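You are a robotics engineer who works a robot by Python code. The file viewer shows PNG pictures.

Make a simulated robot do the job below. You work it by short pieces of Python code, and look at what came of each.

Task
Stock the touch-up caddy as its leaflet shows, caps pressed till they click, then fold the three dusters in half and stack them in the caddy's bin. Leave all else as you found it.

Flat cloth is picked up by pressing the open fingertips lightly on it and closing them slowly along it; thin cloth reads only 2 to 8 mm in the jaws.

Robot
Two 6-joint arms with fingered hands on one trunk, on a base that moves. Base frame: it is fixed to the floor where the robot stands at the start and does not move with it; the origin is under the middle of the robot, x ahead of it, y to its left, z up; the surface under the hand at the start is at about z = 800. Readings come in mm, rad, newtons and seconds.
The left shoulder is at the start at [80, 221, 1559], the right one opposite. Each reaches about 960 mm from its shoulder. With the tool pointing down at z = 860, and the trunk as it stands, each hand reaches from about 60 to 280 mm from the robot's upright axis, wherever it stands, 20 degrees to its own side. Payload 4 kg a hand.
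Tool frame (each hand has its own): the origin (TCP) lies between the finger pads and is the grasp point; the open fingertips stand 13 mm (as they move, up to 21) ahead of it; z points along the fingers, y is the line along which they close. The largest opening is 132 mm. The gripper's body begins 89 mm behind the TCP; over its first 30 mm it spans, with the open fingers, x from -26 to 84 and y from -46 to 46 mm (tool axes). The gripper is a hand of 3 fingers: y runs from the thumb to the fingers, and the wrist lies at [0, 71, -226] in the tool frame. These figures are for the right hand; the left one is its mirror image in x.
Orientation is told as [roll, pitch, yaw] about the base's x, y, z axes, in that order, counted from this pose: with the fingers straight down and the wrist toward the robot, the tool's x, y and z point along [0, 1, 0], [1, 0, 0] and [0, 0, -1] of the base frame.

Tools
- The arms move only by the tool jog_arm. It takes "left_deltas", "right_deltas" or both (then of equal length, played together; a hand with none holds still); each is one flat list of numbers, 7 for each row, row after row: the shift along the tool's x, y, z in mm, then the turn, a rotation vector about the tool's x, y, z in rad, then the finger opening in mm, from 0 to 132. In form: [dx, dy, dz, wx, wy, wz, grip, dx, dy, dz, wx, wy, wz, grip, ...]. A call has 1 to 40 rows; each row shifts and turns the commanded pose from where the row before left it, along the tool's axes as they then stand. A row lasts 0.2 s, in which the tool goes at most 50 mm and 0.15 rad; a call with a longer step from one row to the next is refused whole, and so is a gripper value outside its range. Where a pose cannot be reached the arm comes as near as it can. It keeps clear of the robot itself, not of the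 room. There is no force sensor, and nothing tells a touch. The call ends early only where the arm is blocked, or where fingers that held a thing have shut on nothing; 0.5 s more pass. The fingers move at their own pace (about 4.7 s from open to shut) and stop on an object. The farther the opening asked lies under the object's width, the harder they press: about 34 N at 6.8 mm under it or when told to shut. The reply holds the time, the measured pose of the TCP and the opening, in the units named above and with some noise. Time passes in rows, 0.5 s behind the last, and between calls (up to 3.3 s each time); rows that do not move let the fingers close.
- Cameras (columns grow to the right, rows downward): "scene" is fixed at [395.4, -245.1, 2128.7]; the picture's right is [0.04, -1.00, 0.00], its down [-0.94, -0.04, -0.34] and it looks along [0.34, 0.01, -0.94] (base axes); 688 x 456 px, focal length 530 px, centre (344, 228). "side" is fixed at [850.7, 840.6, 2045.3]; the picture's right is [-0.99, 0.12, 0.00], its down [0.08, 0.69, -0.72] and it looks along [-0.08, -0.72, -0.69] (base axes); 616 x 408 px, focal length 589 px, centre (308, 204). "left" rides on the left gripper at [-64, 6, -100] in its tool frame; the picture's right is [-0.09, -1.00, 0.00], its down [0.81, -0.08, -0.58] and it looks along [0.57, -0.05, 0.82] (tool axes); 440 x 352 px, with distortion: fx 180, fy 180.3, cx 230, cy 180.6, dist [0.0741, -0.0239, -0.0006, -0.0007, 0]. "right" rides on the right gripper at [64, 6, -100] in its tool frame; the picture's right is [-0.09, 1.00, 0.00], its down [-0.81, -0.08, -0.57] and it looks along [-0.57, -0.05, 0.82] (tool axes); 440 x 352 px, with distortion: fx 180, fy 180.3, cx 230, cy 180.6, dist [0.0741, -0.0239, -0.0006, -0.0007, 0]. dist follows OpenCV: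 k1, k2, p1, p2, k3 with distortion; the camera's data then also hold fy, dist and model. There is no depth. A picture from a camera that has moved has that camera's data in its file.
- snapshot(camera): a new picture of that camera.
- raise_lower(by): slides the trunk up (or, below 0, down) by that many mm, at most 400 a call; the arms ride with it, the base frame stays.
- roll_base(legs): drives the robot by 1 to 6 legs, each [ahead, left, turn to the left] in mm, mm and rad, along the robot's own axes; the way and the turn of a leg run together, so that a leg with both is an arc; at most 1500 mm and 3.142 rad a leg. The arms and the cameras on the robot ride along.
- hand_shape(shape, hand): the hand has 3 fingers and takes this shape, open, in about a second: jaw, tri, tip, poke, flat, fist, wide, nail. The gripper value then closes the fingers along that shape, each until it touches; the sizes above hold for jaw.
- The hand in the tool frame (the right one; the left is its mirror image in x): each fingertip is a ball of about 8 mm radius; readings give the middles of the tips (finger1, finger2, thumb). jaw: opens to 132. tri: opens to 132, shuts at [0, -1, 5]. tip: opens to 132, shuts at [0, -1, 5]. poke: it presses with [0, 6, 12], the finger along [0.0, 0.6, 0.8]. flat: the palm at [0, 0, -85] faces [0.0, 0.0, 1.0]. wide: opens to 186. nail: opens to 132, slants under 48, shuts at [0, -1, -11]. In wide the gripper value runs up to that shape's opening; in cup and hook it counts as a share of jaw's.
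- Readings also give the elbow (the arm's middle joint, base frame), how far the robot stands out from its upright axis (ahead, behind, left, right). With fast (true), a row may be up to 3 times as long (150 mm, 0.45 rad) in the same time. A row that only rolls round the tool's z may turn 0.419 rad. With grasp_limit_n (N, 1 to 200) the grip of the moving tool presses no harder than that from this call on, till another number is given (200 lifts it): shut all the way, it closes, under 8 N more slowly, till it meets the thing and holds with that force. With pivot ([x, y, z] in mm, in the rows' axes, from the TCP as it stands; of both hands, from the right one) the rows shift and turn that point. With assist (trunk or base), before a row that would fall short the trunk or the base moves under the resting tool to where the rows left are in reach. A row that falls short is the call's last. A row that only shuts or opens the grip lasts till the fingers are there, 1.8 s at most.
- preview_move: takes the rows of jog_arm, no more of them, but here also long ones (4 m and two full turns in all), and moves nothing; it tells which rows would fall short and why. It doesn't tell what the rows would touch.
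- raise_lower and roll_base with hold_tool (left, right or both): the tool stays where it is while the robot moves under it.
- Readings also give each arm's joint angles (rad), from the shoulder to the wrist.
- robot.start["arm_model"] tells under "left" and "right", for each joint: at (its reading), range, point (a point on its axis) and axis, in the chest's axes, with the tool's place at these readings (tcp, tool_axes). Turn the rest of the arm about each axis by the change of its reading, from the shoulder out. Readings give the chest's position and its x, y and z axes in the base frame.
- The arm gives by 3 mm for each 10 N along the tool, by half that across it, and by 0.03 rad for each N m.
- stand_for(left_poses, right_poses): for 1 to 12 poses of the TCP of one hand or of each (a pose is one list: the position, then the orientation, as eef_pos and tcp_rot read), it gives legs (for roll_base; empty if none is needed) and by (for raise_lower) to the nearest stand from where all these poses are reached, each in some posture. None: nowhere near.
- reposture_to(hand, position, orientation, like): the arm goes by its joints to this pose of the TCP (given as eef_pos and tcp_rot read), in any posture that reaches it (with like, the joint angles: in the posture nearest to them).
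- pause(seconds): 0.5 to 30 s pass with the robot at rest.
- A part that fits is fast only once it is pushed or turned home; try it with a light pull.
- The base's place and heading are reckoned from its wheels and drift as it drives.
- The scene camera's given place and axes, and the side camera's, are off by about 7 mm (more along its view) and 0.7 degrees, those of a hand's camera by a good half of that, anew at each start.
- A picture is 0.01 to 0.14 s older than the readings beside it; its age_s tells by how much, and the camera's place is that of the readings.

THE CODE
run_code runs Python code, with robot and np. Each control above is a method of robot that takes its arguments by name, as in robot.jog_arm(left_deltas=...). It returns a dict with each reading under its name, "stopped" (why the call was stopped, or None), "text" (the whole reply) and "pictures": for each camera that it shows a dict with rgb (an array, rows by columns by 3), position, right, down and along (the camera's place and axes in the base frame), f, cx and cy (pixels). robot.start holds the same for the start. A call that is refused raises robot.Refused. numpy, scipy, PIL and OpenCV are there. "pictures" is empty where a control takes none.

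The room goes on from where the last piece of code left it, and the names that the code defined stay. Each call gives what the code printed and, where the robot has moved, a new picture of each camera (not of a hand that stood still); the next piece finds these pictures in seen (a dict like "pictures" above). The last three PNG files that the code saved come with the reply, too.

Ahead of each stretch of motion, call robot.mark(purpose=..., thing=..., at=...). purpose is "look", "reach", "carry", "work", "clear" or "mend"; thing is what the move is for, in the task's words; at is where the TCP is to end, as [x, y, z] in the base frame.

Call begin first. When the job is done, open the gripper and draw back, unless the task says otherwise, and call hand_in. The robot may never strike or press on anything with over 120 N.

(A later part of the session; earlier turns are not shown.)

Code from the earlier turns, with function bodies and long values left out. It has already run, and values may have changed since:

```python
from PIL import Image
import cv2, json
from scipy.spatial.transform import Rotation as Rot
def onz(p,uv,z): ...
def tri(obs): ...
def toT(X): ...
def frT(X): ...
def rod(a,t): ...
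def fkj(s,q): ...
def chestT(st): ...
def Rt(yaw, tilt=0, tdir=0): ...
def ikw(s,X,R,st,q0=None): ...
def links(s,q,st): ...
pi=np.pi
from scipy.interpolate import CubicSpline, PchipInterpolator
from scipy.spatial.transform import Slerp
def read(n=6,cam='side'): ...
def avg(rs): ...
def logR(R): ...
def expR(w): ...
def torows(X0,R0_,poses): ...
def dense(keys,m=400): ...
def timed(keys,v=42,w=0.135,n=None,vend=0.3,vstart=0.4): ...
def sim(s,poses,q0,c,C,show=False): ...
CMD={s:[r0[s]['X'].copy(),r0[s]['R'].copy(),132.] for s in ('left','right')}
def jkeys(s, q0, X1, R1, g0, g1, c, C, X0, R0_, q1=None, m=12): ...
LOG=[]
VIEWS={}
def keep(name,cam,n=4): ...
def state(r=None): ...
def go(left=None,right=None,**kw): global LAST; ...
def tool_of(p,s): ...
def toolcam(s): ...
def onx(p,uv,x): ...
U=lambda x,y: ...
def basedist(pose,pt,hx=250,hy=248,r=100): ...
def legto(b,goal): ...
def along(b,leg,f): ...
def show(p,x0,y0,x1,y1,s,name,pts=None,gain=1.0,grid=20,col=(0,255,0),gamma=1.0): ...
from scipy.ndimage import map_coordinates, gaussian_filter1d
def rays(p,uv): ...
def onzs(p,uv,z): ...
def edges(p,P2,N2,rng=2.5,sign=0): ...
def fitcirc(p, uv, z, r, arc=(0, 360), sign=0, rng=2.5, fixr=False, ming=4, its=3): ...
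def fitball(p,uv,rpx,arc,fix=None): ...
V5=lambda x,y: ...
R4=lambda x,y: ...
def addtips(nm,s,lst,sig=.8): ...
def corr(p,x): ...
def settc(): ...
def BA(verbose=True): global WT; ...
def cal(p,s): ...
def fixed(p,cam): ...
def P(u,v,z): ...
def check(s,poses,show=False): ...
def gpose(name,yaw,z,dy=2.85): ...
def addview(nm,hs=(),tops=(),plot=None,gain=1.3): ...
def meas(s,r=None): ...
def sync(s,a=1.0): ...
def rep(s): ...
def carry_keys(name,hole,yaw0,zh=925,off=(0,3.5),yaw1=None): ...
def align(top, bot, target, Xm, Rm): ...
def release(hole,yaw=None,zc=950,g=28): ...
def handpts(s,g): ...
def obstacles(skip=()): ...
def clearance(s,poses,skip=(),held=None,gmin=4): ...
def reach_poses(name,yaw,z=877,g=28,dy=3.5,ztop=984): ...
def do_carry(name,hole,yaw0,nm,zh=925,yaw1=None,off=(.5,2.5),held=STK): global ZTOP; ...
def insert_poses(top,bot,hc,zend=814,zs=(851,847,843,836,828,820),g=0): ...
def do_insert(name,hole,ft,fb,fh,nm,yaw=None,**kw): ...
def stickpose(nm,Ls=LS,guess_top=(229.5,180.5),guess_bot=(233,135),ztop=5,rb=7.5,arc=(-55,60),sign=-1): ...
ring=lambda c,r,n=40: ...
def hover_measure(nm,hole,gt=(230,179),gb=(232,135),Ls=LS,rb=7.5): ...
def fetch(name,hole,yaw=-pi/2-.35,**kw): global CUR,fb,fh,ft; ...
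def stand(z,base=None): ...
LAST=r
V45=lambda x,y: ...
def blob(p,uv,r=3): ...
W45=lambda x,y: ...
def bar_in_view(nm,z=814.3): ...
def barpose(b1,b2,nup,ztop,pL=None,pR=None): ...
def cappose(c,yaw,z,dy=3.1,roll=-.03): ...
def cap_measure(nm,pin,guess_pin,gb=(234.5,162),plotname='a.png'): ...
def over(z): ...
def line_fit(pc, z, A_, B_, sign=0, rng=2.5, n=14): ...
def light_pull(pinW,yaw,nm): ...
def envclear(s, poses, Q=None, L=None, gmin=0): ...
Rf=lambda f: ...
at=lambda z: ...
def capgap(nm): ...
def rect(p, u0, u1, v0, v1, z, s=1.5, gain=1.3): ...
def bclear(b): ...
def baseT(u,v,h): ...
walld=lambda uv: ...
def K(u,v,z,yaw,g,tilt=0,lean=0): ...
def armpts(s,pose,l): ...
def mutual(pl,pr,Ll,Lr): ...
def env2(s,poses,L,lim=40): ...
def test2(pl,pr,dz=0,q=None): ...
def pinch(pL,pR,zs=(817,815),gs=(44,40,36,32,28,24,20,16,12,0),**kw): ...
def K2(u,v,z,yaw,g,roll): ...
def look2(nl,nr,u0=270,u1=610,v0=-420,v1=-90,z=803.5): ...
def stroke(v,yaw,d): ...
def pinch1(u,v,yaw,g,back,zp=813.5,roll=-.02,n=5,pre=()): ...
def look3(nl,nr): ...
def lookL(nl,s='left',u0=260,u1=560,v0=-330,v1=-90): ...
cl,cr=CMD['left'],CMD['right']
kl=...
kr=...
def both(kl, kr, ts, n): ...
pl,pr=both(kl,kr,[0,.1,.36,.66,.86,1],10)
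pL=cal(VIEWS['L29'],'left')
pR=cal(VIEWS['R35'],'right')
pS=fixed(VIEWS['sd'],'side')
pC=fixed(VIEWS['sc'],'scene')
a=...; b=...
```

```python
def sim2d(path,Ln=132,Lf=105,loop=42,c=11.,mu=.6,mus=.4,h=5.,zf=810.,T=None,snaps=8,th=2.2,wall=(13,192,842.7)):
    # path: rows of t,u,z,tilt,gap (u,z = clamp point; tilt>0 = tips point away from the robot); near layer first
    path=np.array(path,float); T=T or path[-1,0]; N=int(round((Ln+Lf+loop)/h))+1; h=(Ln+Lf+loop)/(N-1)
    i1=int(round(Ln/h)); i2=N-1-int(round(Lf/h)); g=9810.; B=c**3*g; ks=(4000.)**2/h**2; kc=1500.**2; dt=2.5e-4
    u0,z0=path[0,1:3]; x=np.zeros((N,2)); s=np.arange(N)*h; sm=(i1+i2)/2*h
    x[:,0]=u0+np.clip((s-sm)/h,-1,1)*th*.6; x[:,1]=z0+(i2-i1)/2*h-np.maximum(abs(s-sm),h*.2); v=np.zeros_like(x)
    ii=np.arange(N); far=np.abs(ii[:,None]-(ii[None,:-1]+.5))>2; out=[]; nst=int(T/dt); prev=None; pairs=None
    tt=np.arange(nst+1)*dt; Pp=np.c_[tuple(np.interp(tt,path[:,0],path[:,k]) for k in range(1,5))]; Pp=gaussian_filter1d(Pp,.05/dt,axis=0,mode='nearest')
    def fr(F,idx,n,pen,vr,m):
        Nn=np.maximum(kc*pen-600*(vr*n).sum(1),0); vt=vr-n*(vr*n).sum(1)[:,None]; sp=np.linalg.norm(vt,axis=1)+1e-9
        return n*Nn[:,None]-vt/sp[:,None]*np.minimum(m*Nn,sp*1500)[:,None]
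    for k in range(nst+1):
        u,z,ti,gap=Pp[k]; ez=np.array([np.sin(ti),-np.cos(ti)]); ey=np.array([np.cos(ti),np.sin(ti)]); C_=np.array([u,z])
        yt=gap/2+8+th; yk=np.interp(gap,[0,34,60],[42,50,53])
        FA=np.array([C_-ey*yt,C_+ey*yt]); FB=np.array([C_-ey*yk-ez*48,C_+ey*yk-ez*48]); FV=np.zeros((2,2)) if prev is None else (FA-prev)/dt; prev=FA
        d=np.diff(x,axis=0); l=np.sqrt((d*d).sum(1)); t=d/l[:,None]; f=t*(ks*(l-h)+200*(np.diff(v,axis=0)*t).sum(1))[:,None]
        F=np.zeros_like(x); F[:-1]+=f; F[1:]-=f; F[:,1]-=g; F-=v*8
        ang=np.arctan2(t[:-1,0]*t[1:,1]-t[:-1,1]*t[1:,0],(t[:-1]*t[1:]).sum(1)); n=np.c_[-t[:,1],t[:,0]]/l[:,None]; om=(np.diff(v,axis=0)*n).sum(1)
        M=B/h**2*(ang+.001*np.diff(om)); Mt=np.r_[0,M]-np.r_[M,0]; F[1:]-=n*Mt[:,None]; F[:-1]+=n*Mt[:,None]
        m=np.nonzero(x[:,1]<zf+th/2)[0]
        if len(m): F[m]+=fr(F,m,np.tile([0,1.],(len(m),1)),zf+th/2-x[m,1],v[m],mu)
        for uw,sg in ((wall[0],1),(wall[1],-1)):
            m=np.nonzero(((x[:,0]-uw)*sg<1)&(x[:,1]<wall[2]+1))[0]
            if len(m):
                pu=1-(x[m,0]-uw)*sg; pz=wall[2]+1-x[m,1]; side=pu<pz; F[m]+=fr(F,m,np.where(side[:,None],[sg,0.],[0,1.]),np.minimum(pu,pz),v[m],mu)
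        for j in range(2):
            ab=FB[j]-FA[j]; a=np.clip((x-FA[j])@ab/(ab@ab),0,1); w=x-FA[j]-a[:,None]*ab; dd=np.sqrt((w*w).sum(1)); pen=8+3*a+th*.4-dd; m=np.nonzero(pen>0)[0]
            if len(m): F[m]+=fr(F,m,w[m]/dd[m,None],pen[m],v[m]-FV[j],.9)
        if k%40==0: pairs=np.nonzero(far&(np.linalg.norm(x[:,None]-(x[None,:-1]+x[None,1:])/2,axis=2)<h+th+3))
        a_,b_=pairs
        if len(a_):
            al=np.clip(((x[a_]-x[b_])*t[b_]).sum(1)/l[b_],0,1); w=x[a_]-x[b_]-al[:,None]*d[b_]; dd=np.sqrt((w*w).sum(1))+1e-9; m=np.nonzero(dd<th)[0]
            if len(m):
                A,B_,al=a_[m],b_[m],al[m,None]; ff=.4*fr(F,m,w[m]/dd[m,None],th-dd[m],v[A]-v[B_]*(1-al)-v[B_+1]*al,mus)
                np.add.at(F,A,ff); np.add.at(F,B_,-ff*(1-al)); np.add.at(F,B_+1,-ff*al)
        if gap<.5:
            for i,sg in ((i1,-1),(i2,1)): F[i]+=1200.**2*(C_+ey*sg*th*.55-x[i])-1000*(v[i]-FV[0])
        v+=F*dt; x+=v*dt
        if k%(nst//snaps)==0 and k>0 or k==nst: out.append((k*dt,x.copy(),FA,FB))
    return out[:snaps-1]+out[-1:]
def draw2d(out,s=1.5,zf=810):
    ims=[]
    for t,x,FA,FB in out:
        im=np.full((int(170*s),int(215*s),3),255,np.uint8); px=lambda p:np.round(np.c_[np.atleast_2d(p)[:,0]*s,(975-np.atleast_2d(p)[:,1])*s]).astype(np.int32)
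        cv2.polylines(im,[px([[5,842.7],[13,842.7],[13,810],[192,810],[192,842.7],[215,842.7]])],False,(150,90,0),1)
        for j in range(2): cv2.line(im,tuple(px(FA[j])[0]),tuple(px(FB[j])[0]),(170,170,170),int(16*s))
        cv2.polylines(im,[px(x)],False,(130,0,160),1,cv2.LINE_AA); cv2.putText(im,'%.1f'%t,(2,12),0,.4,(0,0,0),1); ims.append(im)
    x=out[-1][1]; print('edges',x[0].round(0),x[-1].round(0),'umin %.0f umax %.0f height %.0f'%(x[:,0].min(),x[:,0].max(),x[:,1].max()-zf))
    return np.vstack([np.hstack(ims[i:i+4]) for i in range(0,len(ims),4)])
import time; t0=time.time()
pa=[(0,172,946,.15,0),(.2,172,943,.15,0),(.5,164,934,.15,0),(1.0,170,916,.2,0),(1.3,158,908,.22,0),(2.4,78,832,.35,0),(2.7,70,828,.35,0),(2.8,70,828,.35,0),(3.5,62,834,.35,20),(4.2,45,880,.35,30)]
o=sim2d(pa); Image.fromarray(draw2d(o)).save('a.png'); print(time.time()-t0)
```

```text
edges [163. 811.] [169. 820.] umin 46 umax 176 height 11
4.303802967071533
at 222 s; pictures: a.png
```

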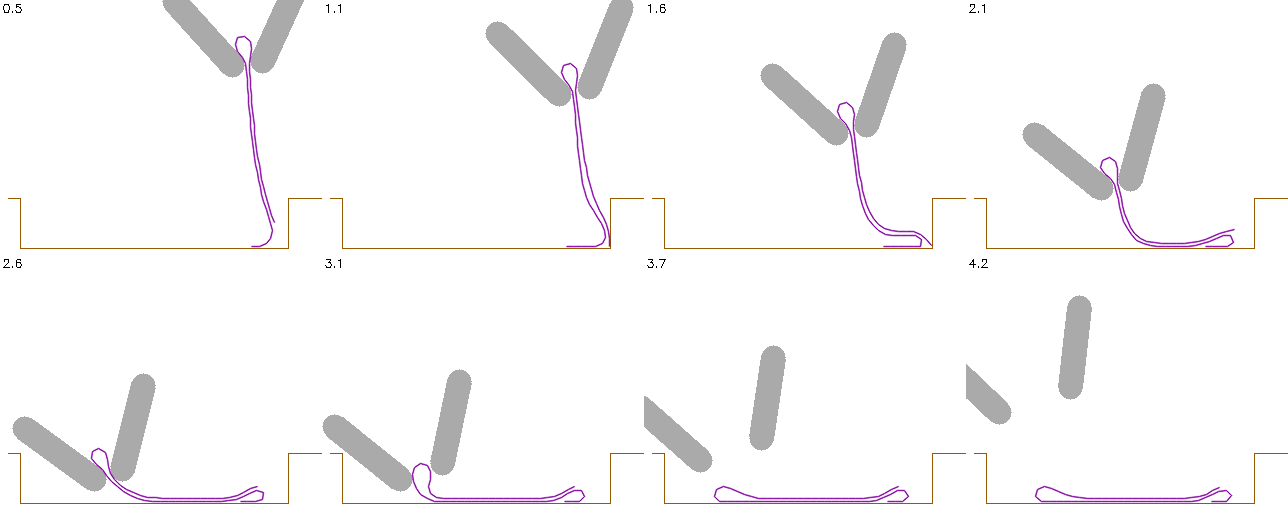

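```python
def mk(pts,rel=((.8,-6,4,20),(.7,-17,50,30)),vel=90):
    t=0; out=[(0,*pts[0],0),(.3,*pts[0],0)]; t=.3
    for a,b in zip(pts[:-1],pts[1:]): t+=max(np.hypot(b[0]-a[0],b[1]-a[1])/vel,.15); out.append((t,*b,0))
    t+=.2; out.append((t,*pts[-1],0)); u,z,ti=pts[-1]
    for dt_,du,dz,g in rel: t+=dt_; u+=du; z+=dz; out.append((t,u,z,ti,g))
    return out
PA={'plain':[(178,952,0),(150,932,.05),(72,835,.3),(62,828,.35)],
    'belly':[(178,952,0),(152,934,.0),(166,914,0),(148,904,.05),(72,832,.3),(66,828,.35)],
    'steep':[(178,952,0),(152,934,.0),(150,912,0),(134,900,.05),(66,832,.3),(60,828,.35)]}
ims=[]
for k,p_ in PA.items():
    print(k); ims.append(draw2d(sim2d(mk(p_)),1.3))
Image.fromarray(np.vstack(ims)).save('a.png')
for k,p_ in PA.items():
    for kw in [dict(c=8.5),dict(c=15),dict(Ln=140,Lf=113,loop=26),dict(Ln=145,Lf=113,loop=21),dict(Ln=126,Lf=105,loop=48),dict(mu=.3),dict(mus=.8)]:
        print(k,kw,end=' '); draw2d(sim2d(mk(p_),**kw))
```

```text
plain
edges [179. 811.] [161. 813.] umin 34 umax 179 height 11
belly
edges [180. 811.] [169. 813.] umin 38 umax 180 height 11
steep
edges [179. 811.] [163. 813.] umin 36 umax 179 height 11
plain {'c': 8.5} edges [178. 811.] [159. 813.] umin 31 umax 178 height 8
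plain {'c': 15} edges [181. 811.] [165. 813.] umin 38 umax 181 height 15
plain {'Ln': 140, 'Lf': 113, 'loop': 26} edges [183. 811.] [168. 813.] umin 39 umax 183 height 11
plain {'Ln': 145, 'Lf': 113, 'loop': 21} edges [191. 811.] [167. 813.] umin 43 umax 191 height 11
plain {'Ln': 126, 'Lf': 105, 'loop': 48} edges [174. 811.] [161. 813.] umin 31 umax 174 height 11
plain {'mu': 0.3} edges [179. 811.] [161. 813.] umin 34 umax 179 height 11
plain {'mus': 0.8} edges [179. 811.] [162. 813.] umin 35 umax 179 height 11
belly {'c': 8.5} edges [178. 811.] [169. 813.] umin 36 umax 178 height 8
belly {'c': 15} edges [181. 811.] [169. 813.] umin 40 umax 181 height 14
belly {'Ln': 140, 'Lf': 113, 'loop': 26} edges [185. 811.] [173. 813.] umin 43 umax 185 height 11
belly {'Ln': 145, 'Lf': 113, 'loop': 21} edges [176. 811.] [174. 818.] umin 54 umax 187 height 11
belly {'Ln': 126, 'Lf': 105, 'loop': 48} edges [177. 811.] [166. 813.] umin 35 umax 177 height 11
belly {'mu': 0.3} edges [180. 811.] [169. 813.] umin 38 umax 180 height 11
belly {'mus': 0.8} edges [179. 811.] [171. 813.] umin 39 umax 179 height 11
steep {'c': 8.5} edges [179. 811.] [162. 813.] umin 33 umax 179 height 8
steep {'c': 15} edges [181. 811.] [163. 813.] umin 37 umax 181 height 15
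steep {'Ln': 140, 'Lf': 113, 'loop': 26} edges [183. 811.] [169. 813.] umin 40 umax 183 height 11
steep {'Ln': 145, 'Lf': 113, 'loop': 21} edges [177. 811.] [169. 817.] umin 48 umax 185 height 11
steep {'Ln': 126, 'Lf': 105, 'loop': 48} edges [174. 811.] [164. 813.] umin 33 umax 174 height 11
steep {'mu': 0.3} edges [180. 811.] [163. 813.] umin 36 umax 180 height 11
steep {'mus': 0.8} edges [180. 811.] [163. 813.] umin 36 umax 180 height 11
at 222 s; pictures: a.png
```

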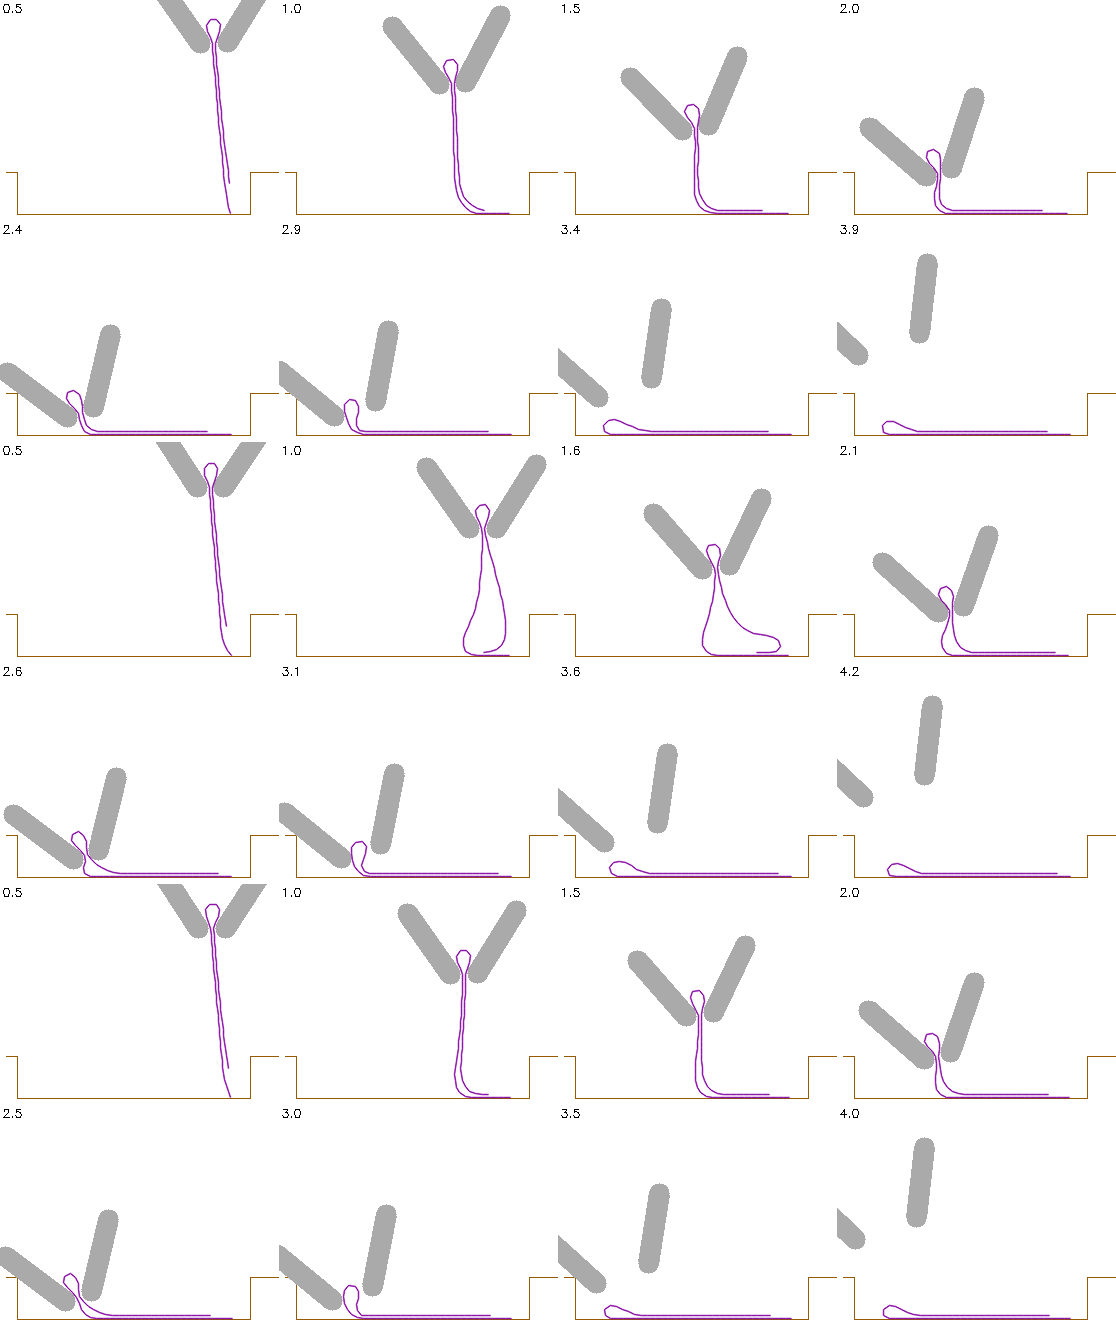

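```python
def wallclear(path):
    best=1e9
    for a,b in zip(path[:-1],path[1:]):
        for f in np.linspace(0,1,8):
            t,u,z,ti,gap=np.array(a)*(1-f)+np.array(b)*f; ez=np.array([np.sin(ti),-np.cos(ti)]); ey=np.array([np.cos(ti),np.sin(ti)])
            A=np.array([u,z])-ey*(gap/2+9); B=np.array([u,z])-ey*50-ez*48; al=np.linspace(0,1,20); Pn=A+(B-A)*al[:,None]
            q=np.maximum(Pn-[13,843],0); best=min(best,(np.linalg.norm(q,axis=1)-8-3.5*al).min())
    return best
PB={'a':([(186,958,0),(158,934,0),(140,908,.05),(82,846,.2),(66,838,.25)],((.7,-4,10,20),(.6,-14,40,30))),
    'b':([(186,958,0),(158,934,0),(140,908,.05),(84,848,.2),(62,844,.25)],((.7,-6,8,20),(.6,-16,36,30))),
    'c':([(186,958,0),(158,934,0),(140,908,.05),(82,842,.15),(68,830,.2)],((.7,-2,8,18),(.5,-16,24,26),(.3,-6,30,30)))}
ims=[]
for k,(p_,rel) in PB.items():
    pth=mk(p_,rel); print(k,'wall clear %.1f'%wallclear(pth)); ims.append(draw2d(sim2d(pth),1.3))
    for kw in [dict(c=8),dict(c=15),dict(Ln=145,Lf=113,loop=21),dict(Ln=126,Lf=100,loop=54),dict(Ln=122,Lf=117,loop=40),dict(Ln=112,Lf=112,loop=56,c=8)]:
        print('  ',kw,end=' '); draw2d(sim2d(pth,**kw))
Image.fromarray(np.vstack(ims)).save('a.png')
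```

```text
a wall clear 9.4
edges [182. 811.] [160. 813.] umin 35 umax 182 height 11
   {'c': 8} edges [181. 811.] [161. 813.] umin 34 umax 181 height 8
   {'c': 15} edges [183. 811.] [158. 813.] umin 36 umax 183 height 15
   {'Ln': 145, 'Lf': 113, 'loop': 21} edges [189. 811.] [166. 813.] umin 41 umax 189 height 11
   {'Ln': 126, 'Lf': 100, 'loop': 54} edges [176. 811.] [158. 813.] umin 30 umax 176 height 11
   {'Ln': 122, 'Lf': 117, 'loop': 40} edges [167. 811.] [172. 813.] umin 33 umax 172 height 11
   {'Ln': 112, 'Lf': 112, 'loop': 56, 'c': 8} edges [155. 811.] [165. 811.] umin 46 umax 165 height 14
b wall clear 10.9
edges [180. 811.] [152. 813.] umin 30 umax 180 height 11
   {'c': 8} edges [179. 811.] [156. 813.] umin 30 umax 179 height 8
   {'c': 15} edges [180. 811.] [151. 813.] umin 31 umax 180 height 15
   {'Ln': 145, 'Lf': 113, 'loop': 21} edges [188. 811.] [161. 813.] umin 38 umax 188 height 11
   {'Ln': 126, 'Lf': 100, 'loop': 54} edges [174. 811.] [151. 813.] umin 26 umax 174 height 11
   {'Ln': 122, 'Lf': 117, 'loop': 40} edges [165. 811.] [163. 813.] umin 28 umax 165 height 11
   {'Ln': 112, 'Lf': 112, 'loop': 56, 'c': 8} edges [154. 811.] [160. 812.] umin 20 umax 160 height 8
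c wall clear 6.3
edges [184. 811.] [166. 813.] umin 39 umax 184 height 11
   {'c': 8} edges [182. 811.] [164. 813.] umin 36 umax 182 height 8
   {'c': 15} edges [185. 811.] [168. 813.] umin 42 umax 185 height 15
   {'Ln': 145, 'Lf': 113, 'loop': 21} edges [190. 811.] [171. 813.] umin 44 umax 190 height 11
   {'Ln': 126, 'Lf': 100, 'loop': 54} edges [178. 811.] [161. 813.] umin 33 umax 178 height 11
   {'Ln': 122, 'Lf': 117, 'loop': 40} edges [168. 811.] [178. 811.] umin 37 umax 178 height 11
   {'Ln': 112, 'Lf': 112, 'loop': 56, 'c': 8} edges [156. 811.] [166. 811.] umin 47 umax 166 height 14
at 222 s; pictures: a.png
```

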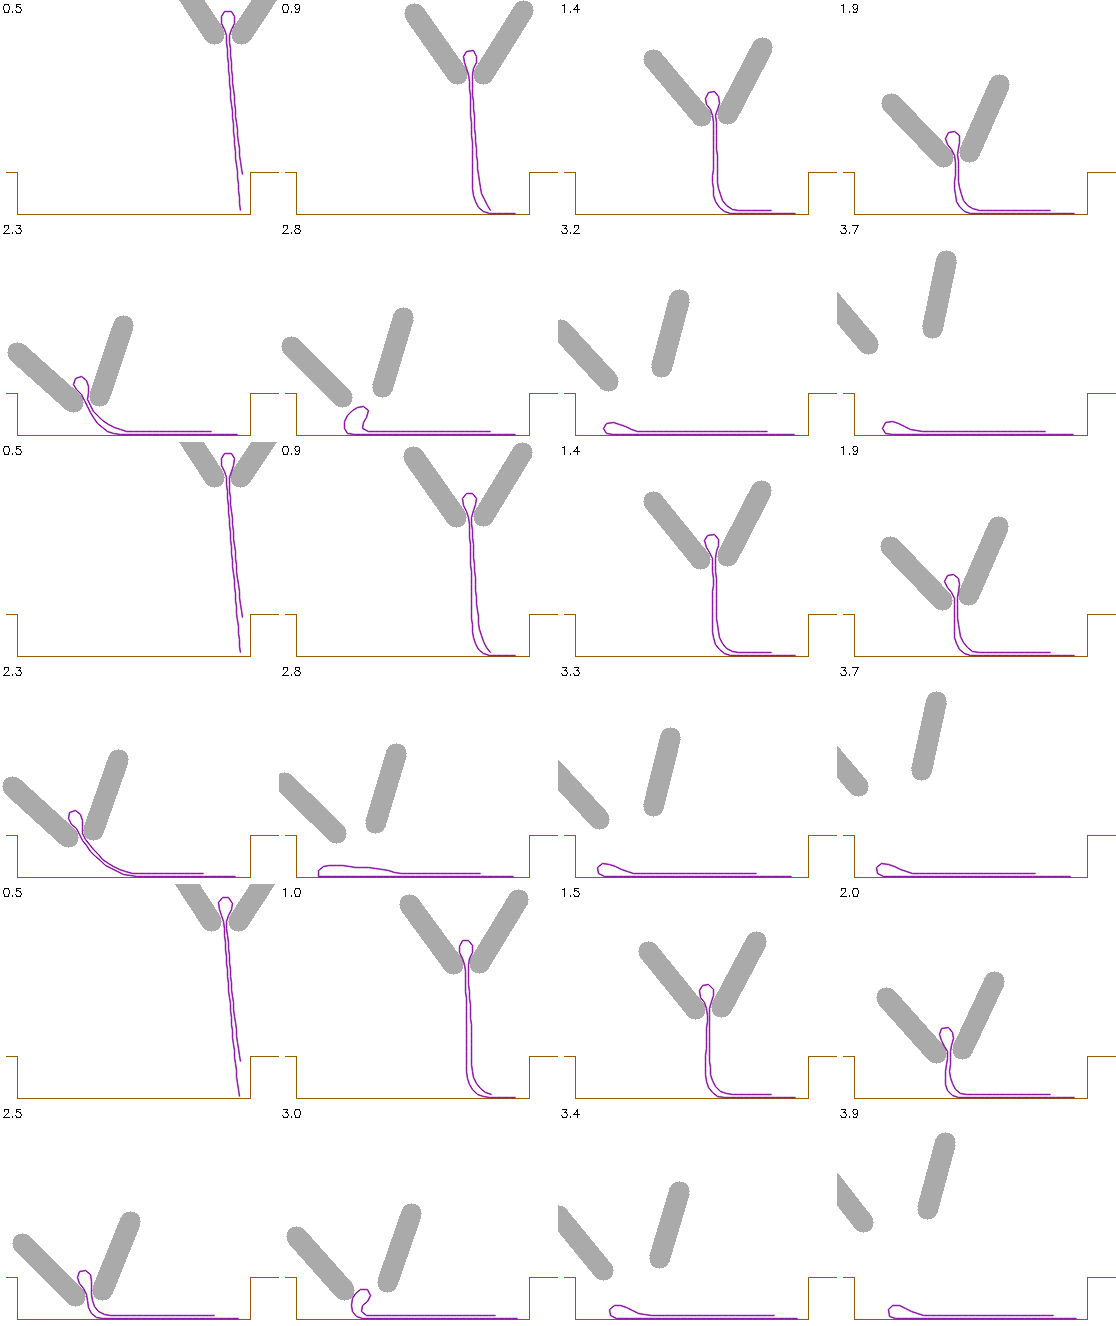

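```python
st_=state()
for s in ('left','right'):
    ps=[(CMD[s][0]+[0,0,dz],CMD[s][1],0) for dz in np.linspace(0,160,17)]
    L=[toT(fkj(s,st_[s]['q'])[2]@st_['C'].T+st_['chest']+[0,0,dz]) for dz in np.linspace(0,160,17)]; env2(s,ps,L)
def clampK(s,u,v,z,tilt,g,yaw,yoff):
    # pose with the pinched cloth (tool y=yoff, z=3) at u,v,z
    R=Rt(yaw,tilt,0); return (frT((u,v,z))-R@np.array([0,yoff,3.]),R,g)
def pathK(s,pts,v,yaw,yoff,dz=0): return [clampK(s,u,v,z+dz,ti,0,yaw,yoff) for u,z,ti in pts]
car=[(262,1128,.04),(205,1118,.12),(180,1075,.12),(177,1010,.06),(178,962,0)]
for dz in (160,):
    kl=[(CMD['left'][0]+[0,0,dz],CMD['left'][1],0)]+pathK('left',car,-159,-pi,14); kr=[(CMD['right'][0]+[0,0,dz],CMD['right'][1],0)]+pathK('right',car,-356,pi-.11,-13,10)
    pl,pr=both(kl,kr,[0,.17,.42,.6,.82,1],14); q=test2(pl,pr,dz)
    lay=[(178,962,0),(156,936,0),(138,909,.05),(81,844,.16),(66,833,.22)]
    pl,pr=both(pathK('left',lay,-159,-pi,14),pathK('right',lay,-356,pi-.11,-13,10),[0,.2,.38,.88,1],12); test2(pl,pr,dz,q)
```

```text
env {'shelf': (12, 13, 'hand'), 'leaflet': (25, 15, 'hand')}
 env {'shelf': (39, 14, 'hand'), 'bar': (25, 0, 'hand'), 'capR': (37, 0, 'hand'), 'sticks': (38, 0, 'hand')}
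left n 14 err 0.0 maxdq 0.07 qmin [-0.58 -0.07  1.94 -0.41 -1.65 -2.84] qmax [-0.41  0.36  2.26 -0.26 -1.3  -2.61] elbow zmin 1114 wrist umax 234
 env {'shelf': (22, 0, 'hand'), 'leaflet': (34, 0, 'hand'), 'bar': (10, 13, 'hand'), 'capL': (37, 13, 'hand'), 'sticks': (23, 13, 'hand')}
right n 14 err 0.1 maxdq 0.09 qmin [-0.29 -0.25  2.13 -0.28 -1.72 -2.93] qmax [-0.19  0.23  2.46 -0.19 -1.27 -2.77] elbow zmin 1114 wrist umax 208
 env {'bar': (37, 13, 'hand')}
mutual [74. 74. 74. 74. 74. 74. 74. 74. 74. 74. 74. 74. 74. 74.]
left n 12 err 0.1 maxdq 0.09 qmin [-0.92 -0.39  1.82 -0.87 -1.29 -2.6 ] qmax [-0.55 -0.08  1.97 -0.36 -0.97 -1.88] elbow zmin 1114 wrist umax 117
 env {'bar': (10, 1, 'hand'), 'capL': (36, 1, 'hand'), 'sticks': (22, 2, 'hand'), 'front': (22, 11, 'hand'), 'sideL': (39, 11, 'hand')}
right n 12 err 0.1 maxdq 0.13 qmin [-0.59 -0.63  1.96 -0.84 -1.25 -2.76] qmax [-0.27 -0.26  2.17 -0.25 -0.73 -1.96] elbow zmin 1119 wrist umax 90
 env {'bar': (37, 0, 'hand'), 'front': (6, 11, 'hand')}
mutual [74. 74. 74. 74. 74. 74. 74. 74. 74. 74. 74. 74.]
at 222 s; pictures: none, as the robot has not moved
```

```python
robot.mark(purpose='carry',thing='purple duster, folded, to the caddy bin',at=[float(v) for v in frT((53,-356,846))])
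def trunk(by,**kw):
    global LAST
    z0=state()['chest'][2]; r=robot.raise_lower(by=by,**kw); LAST=r; LOG.append({k:v for k,v in r.items() if k!='pictures'}); dz=state()['chest'][2]-z0
    if not kw:
        for s in ('left','right'): CMD[s][0]=CMD[s][0]+[0,0,by]
    print('trunk rose %.1f'%dz,r['stopped']); rep('left'); rep('right'); return r
trunk(160)
car=[(262,1128,.04),(205,1118,.12),(178,1075,.12),(174,1015,.06),(176,968,0)]
kl=[tuple(CMD['left'])]+pathK('left',car,-159,-pi,14); kr=[tuple(CMD['right'])]+pathK('right',car,-356,pi-.11,-13,10)
pl,pr=both(kl,kr,[0,.17,.42,.6,.82,1],15)
r=go(pl,pr)
look3('L30','R36')
```

```text
trunk rose 160.2 None
 meas [ 314.36 -158.98 1122.5 ] err [ 0.36 -0.98 -1.5 ] [-0.002  0.004 -0.002]
 meas [ 288.41 -354.02 1120.3 ] err [ 0.41  0.48 -1.7 ] [-0.002  0.002 -0.002]
left at [ 190.5 -159.7  970.8] err [ 0.5 -0.7 -0.2] rot [ 0.002 -0.    -0.001] w 6.8 tips [[-11.8, 20.0, 4.3], [13.1, 19.3, 3.9], [0.8, 7.7, 0.1]] t 227.6 chest z 1490.7
right at [ 163.7 -354.4  980.5] err [ 0.6  0.1 -0.5] rot [0.    0.002 0.001] w 8.6 tips [[12.0, -3.7, 1.8], [-11.5, -4.4, 3.0], [-0.2, -21.5, 1.8]] t 227.6 chest z 1490.7
at 229 s; pictures: scene, right, left, side, b.png, c.png
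```

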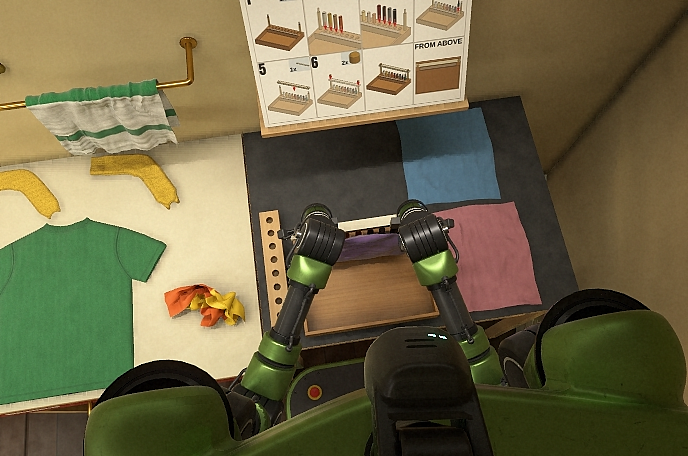

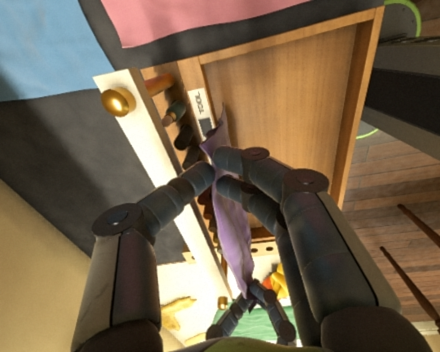

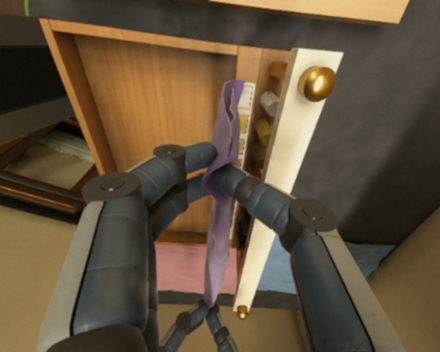

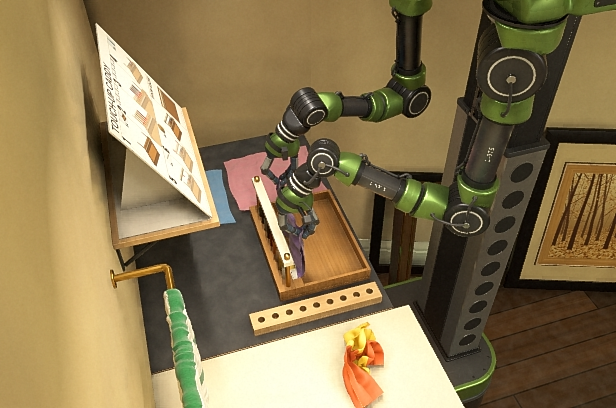

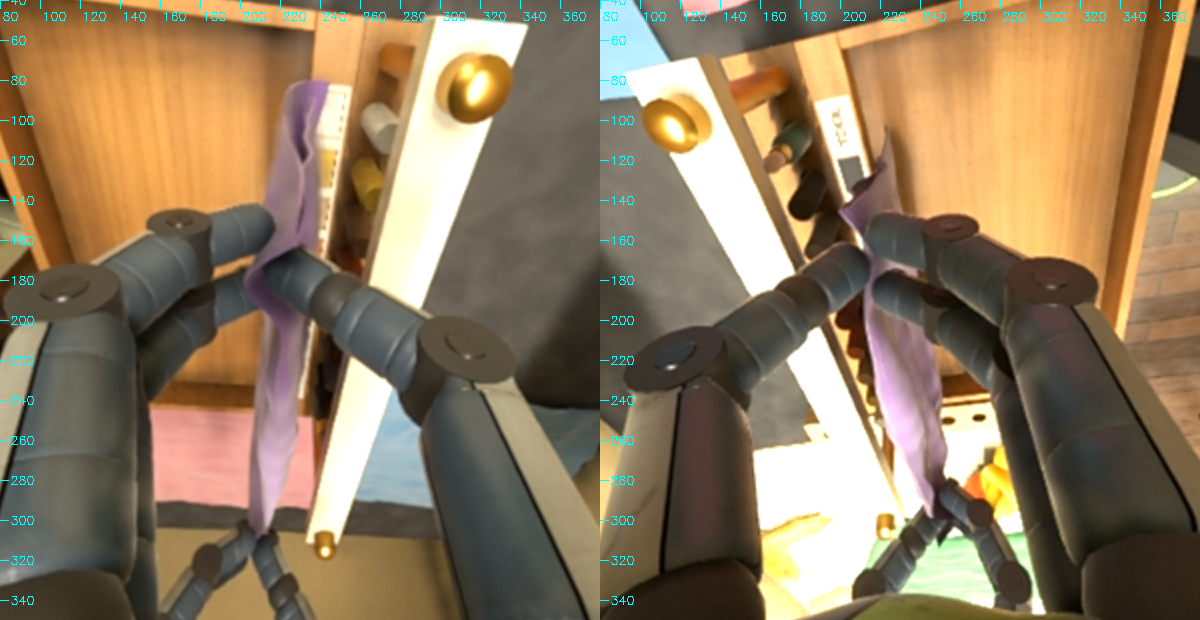

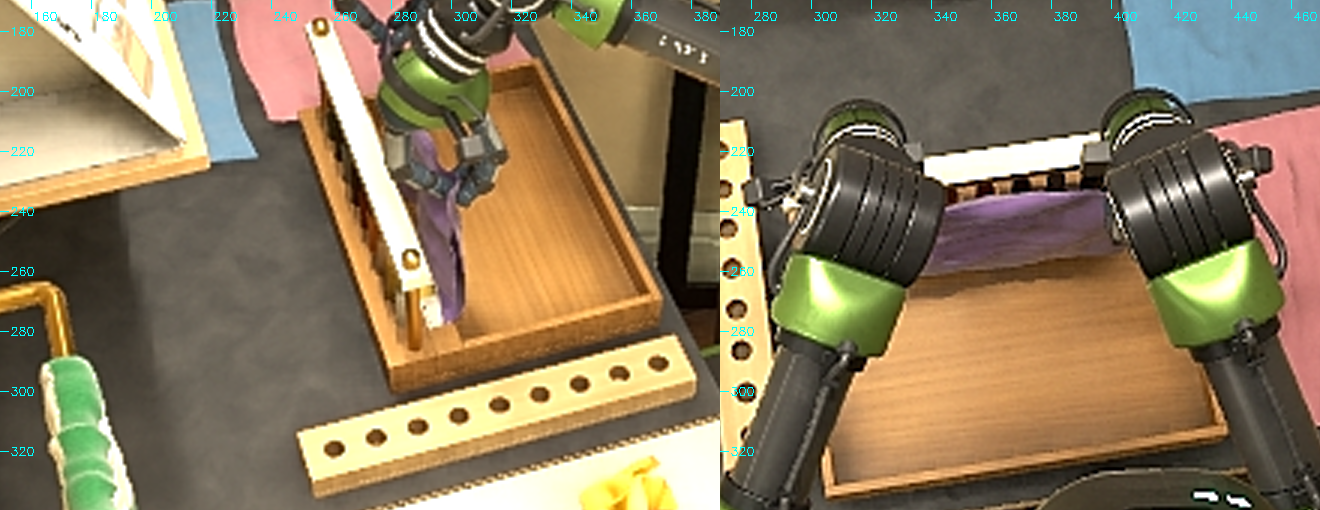

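```python
keep('L31','left'); keep('R37','right'); keep('sd','side',8); keep('sc','scene',8)
a=show(VIEWS['L31'],195,65,265,175,7,'a.png',gain=1.2,grid=10); b=show(VIEWS['R37'],180,90,260,200,7,'a.png',gain=1.4,grid=10); Image.fromarray(np.hstack([a,b])).save('a.png')
show(VIEWS['sd'],270,205,325,290,11,'b.png',gain=1.4,grid=5)
show(VIEWS['sc'],320,215,420,280,9,'c.png',gain=1.8,grid=10)
pL=cal(VIEWS['L31'],'left'); pR=cal(VIEWS['R37'],'right'); pS=fixed(VIEWS['sd'],'side'); pC=fixed(VIEWS['sc'],'scene')
for uv in [(338,261),(365,258),(395,254)]:
    print(uv,[toT(onz(pC,uv,z)).round(0).tolist() for z in (815,835)])
print([toT(onz(pR,(222.5,102.5),z)).round(0).tolist() for z in (815,835,850)])
```

```text
(338, 261) [[183.0, -199.0, 815.0], [177.0, -198.0, 835.0]]
(365, 258) [[180.0, -269.0, 815.0], [174.0, -267.0, 835.0]]
(395, 254) [[178.0, -347.0, 815.0], [173.0, -344.0, 835.0]]
[[175.0, -366.0, 815.0], [173.0, -370.0, 835.0], [172.0, -373.0, 850.0]]
at 229 s; pictures: a.png, b.png, c.png
```

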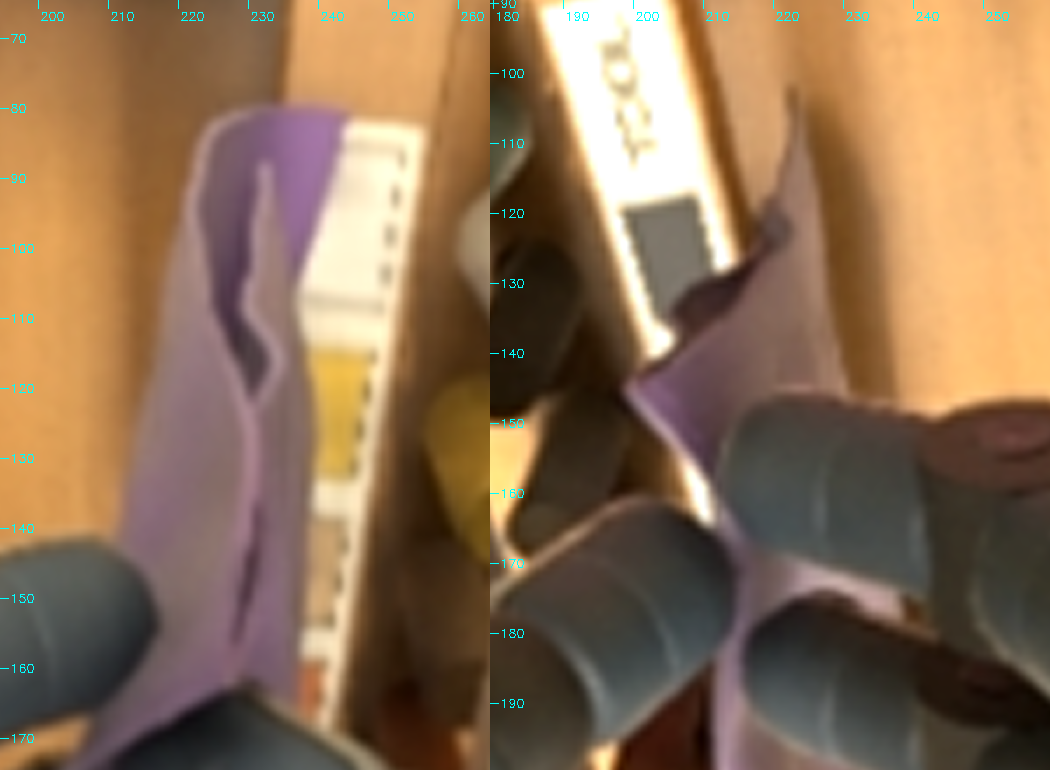

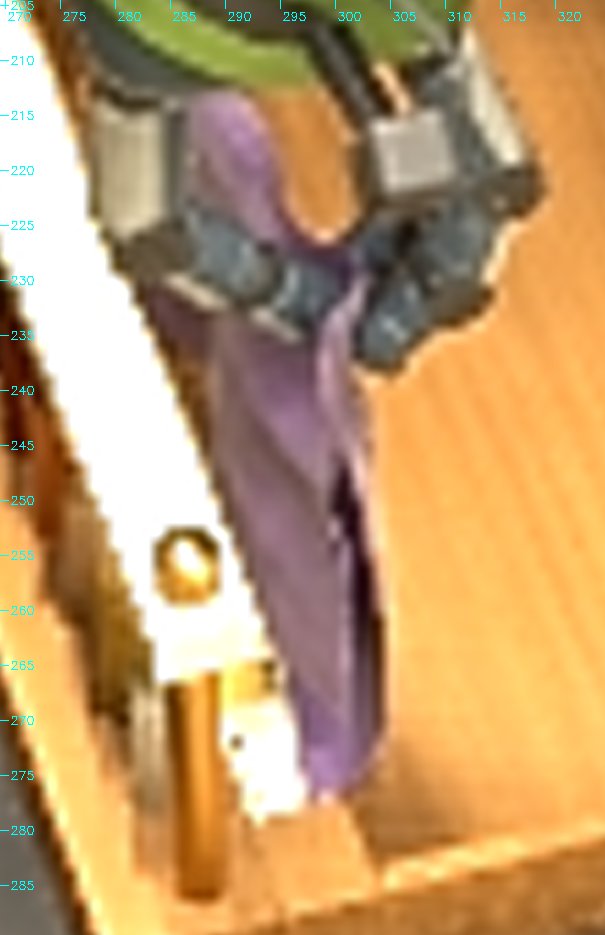

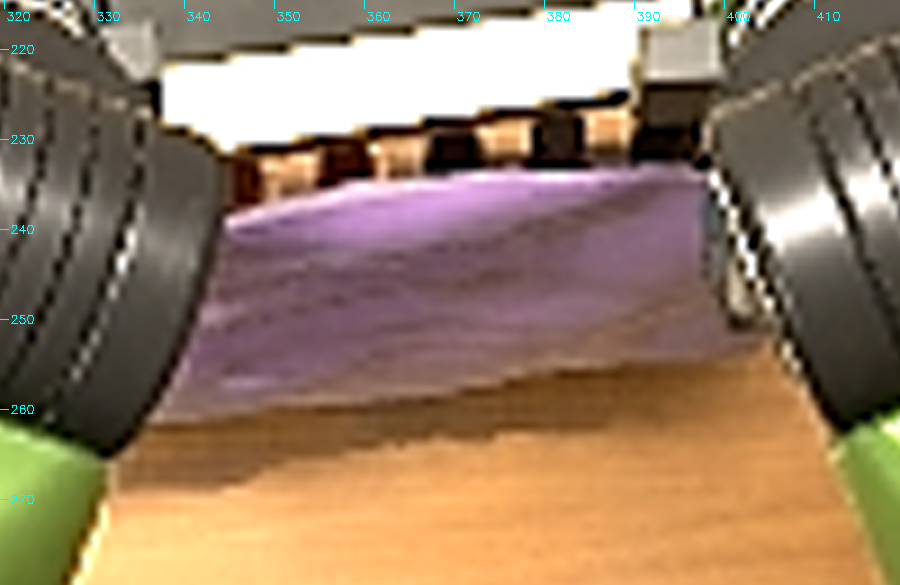

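```python
lay=[(165,958,0),(150,937,0),(133,911,.05),(120,896,.07)]
kl=[tuple(CMD['left'])]+pathK('left',lay,-163,-pi,14); kr=[tuple(CMD['right'])]+pathK('right',lay,-359,pi-.11,-13,9)
pl,pr=both(kl,kr,[0,.18,.45,.78,1],7); test2(pl,pr)
r=go(pl,pr)
def lookbin(nl,nr,z=812):
    keep(nl,'left'); keep(nr,'right'); keep('sd','side',8); keep('sc','scene',8)
    a=show(VIEWS[nl],110,20,410,330,2,'a.png',gain=1.0); b=show(VIEWS[nr],50,20,350,330,2,'a.png',gain=1.0); Image.fromarray(np.hstack([a,b])).save('a.png')
    a=rect(cal(VIEWS[nl],'left'),-10,230,-440,-80,z,1.7,1.0); b=rect(cal(VIEWS[nr],'right'),-10,230,-440,-80,z,1.7,1.0)
    c_=rect(fixed(VIEWS['sd'],'side'),-10,230,-440,-80,z,1.7,1.1); d=rect(fixed(VIEWS['sc'],'scene'),-10,230,-440,-80,z,1.7,1.3)
    Image.fromarray(np.vstack([np.hstack([a,b]),np.hstack([c_,d])])).save('b.png')
lookbin('L32','R38')
```

```text
left n 7 err 0.1 maxdq 0.06 qmin [-0.69 -0.24  1.93 -0.51 -1.31 -2.6 ] qmax [-0.56 -0.08  1.99 -0.36 -1.1  -2.36] elbow zmin 1114 wrist umax 114
 env {'bar': (16, 2, 'hand'), 'sticks': (28, 2, 'hand')}
right n 7 err 0.0 maxdq 0.08 qmin [-0.34 -0.46  2.11 -0.37 -1.27 -2.77] qmax [-0.26 -0.26  2.18 -0.25 -0.97 -2.58] elbow zmin 1119 wrist umax 87
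 env {}
mutual [73. 73. 73. 73. 73. 73. 73.]
left at [ 133.9 -163.7  899.8] err [ 0.2 -0.7 -0.2] rot [-0.005  0.004  0.   ] w 6.8 tips [[-11.8, 20.0, 4.3], [13.1, 19.3, 3.9], [0.8, 7.7, 0.1]] t 230.5 chest z 1490.7
right at [ 107.  -357.   906.9] err [ 0.1  0.6 -0.2] rot [-0.003  0.002  0.001] w 8.6 tips [[12.0, -3.7, 1.8], [-11.5, -4.4, 3.0], [-0.2, -21.5, 1.8]] t 230.5 chest z 1490.7
at 231 s; pictures: scene, right, left, side, a.png, b.png
```

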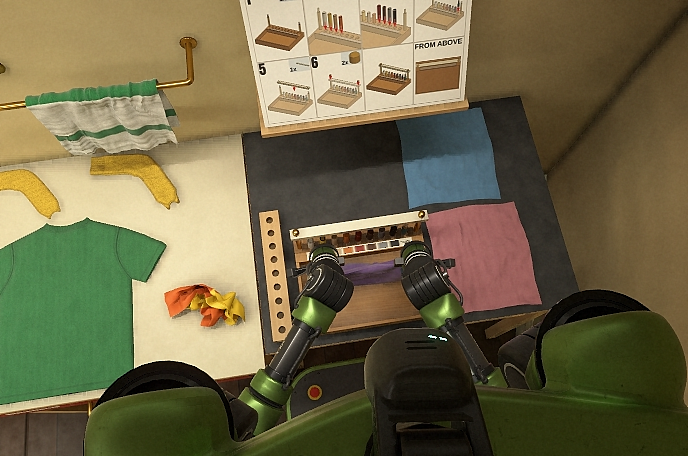

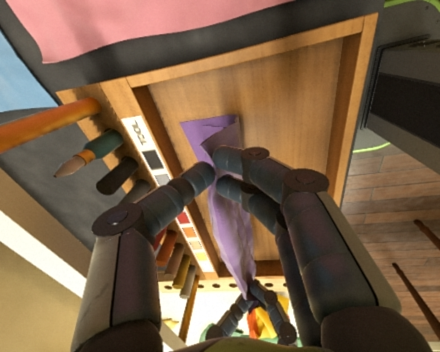

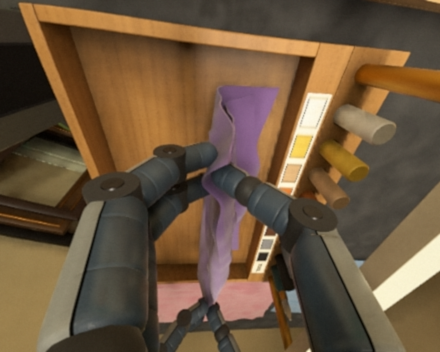

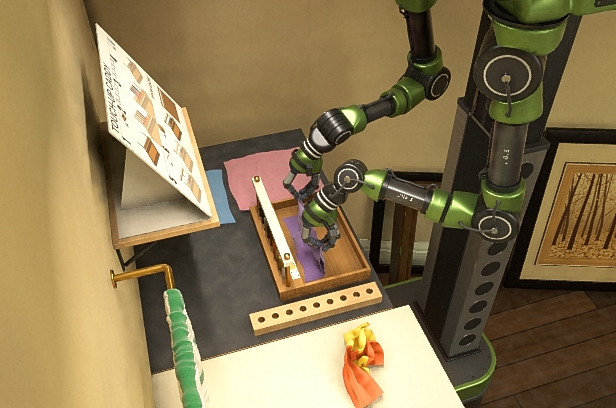

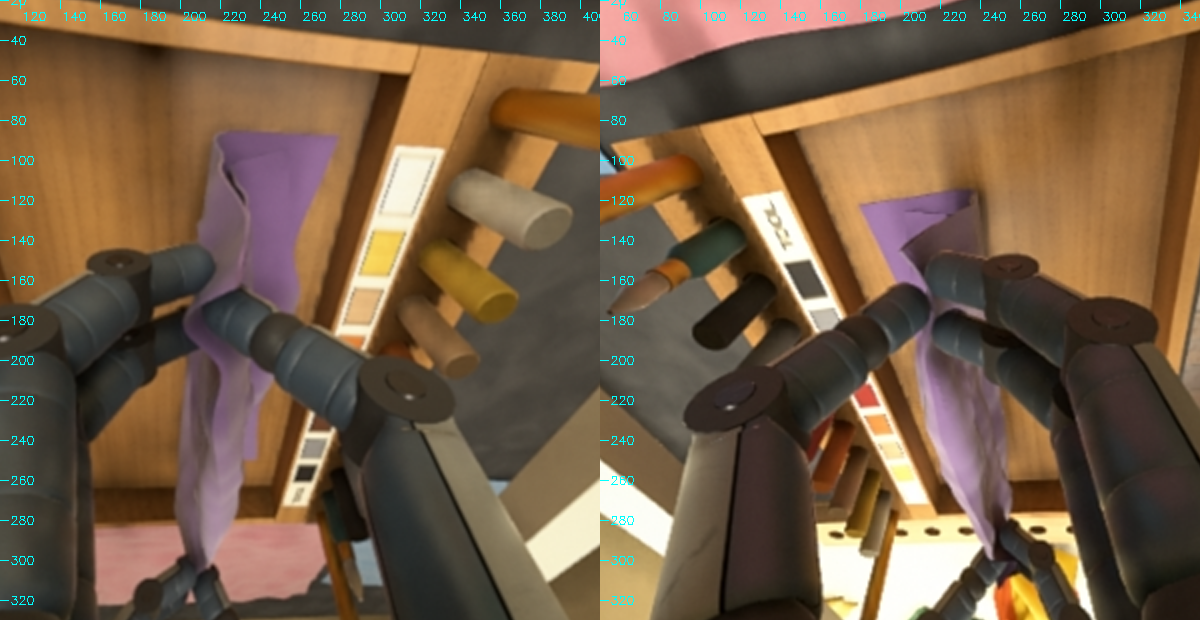

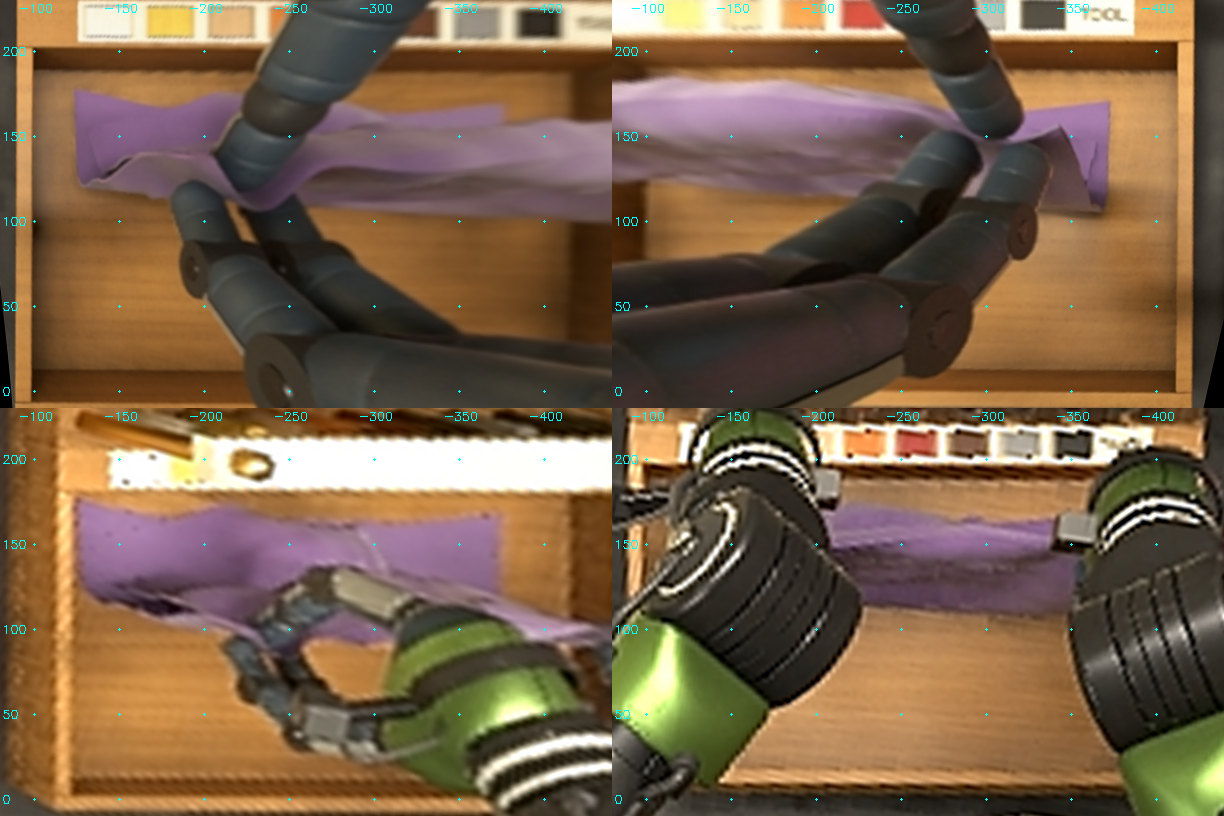

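```python
keep('sd','side',12); keep('L33','left',8); keep('sc','scene',8)
show(VIEWS['sd'],272,200,342,290,11,'a.png',gain=1.5,grid=5)
show(VIEWS['L33'],195,75,295,265,5,'b.png',gain=1.6,grid=10)
show(VIEWS['sc'],330,245,420,295,11,'c.png',gain=2.0,grid=10)
```

```text
at 231 s; pictures: a.png, b.png, c.png
```

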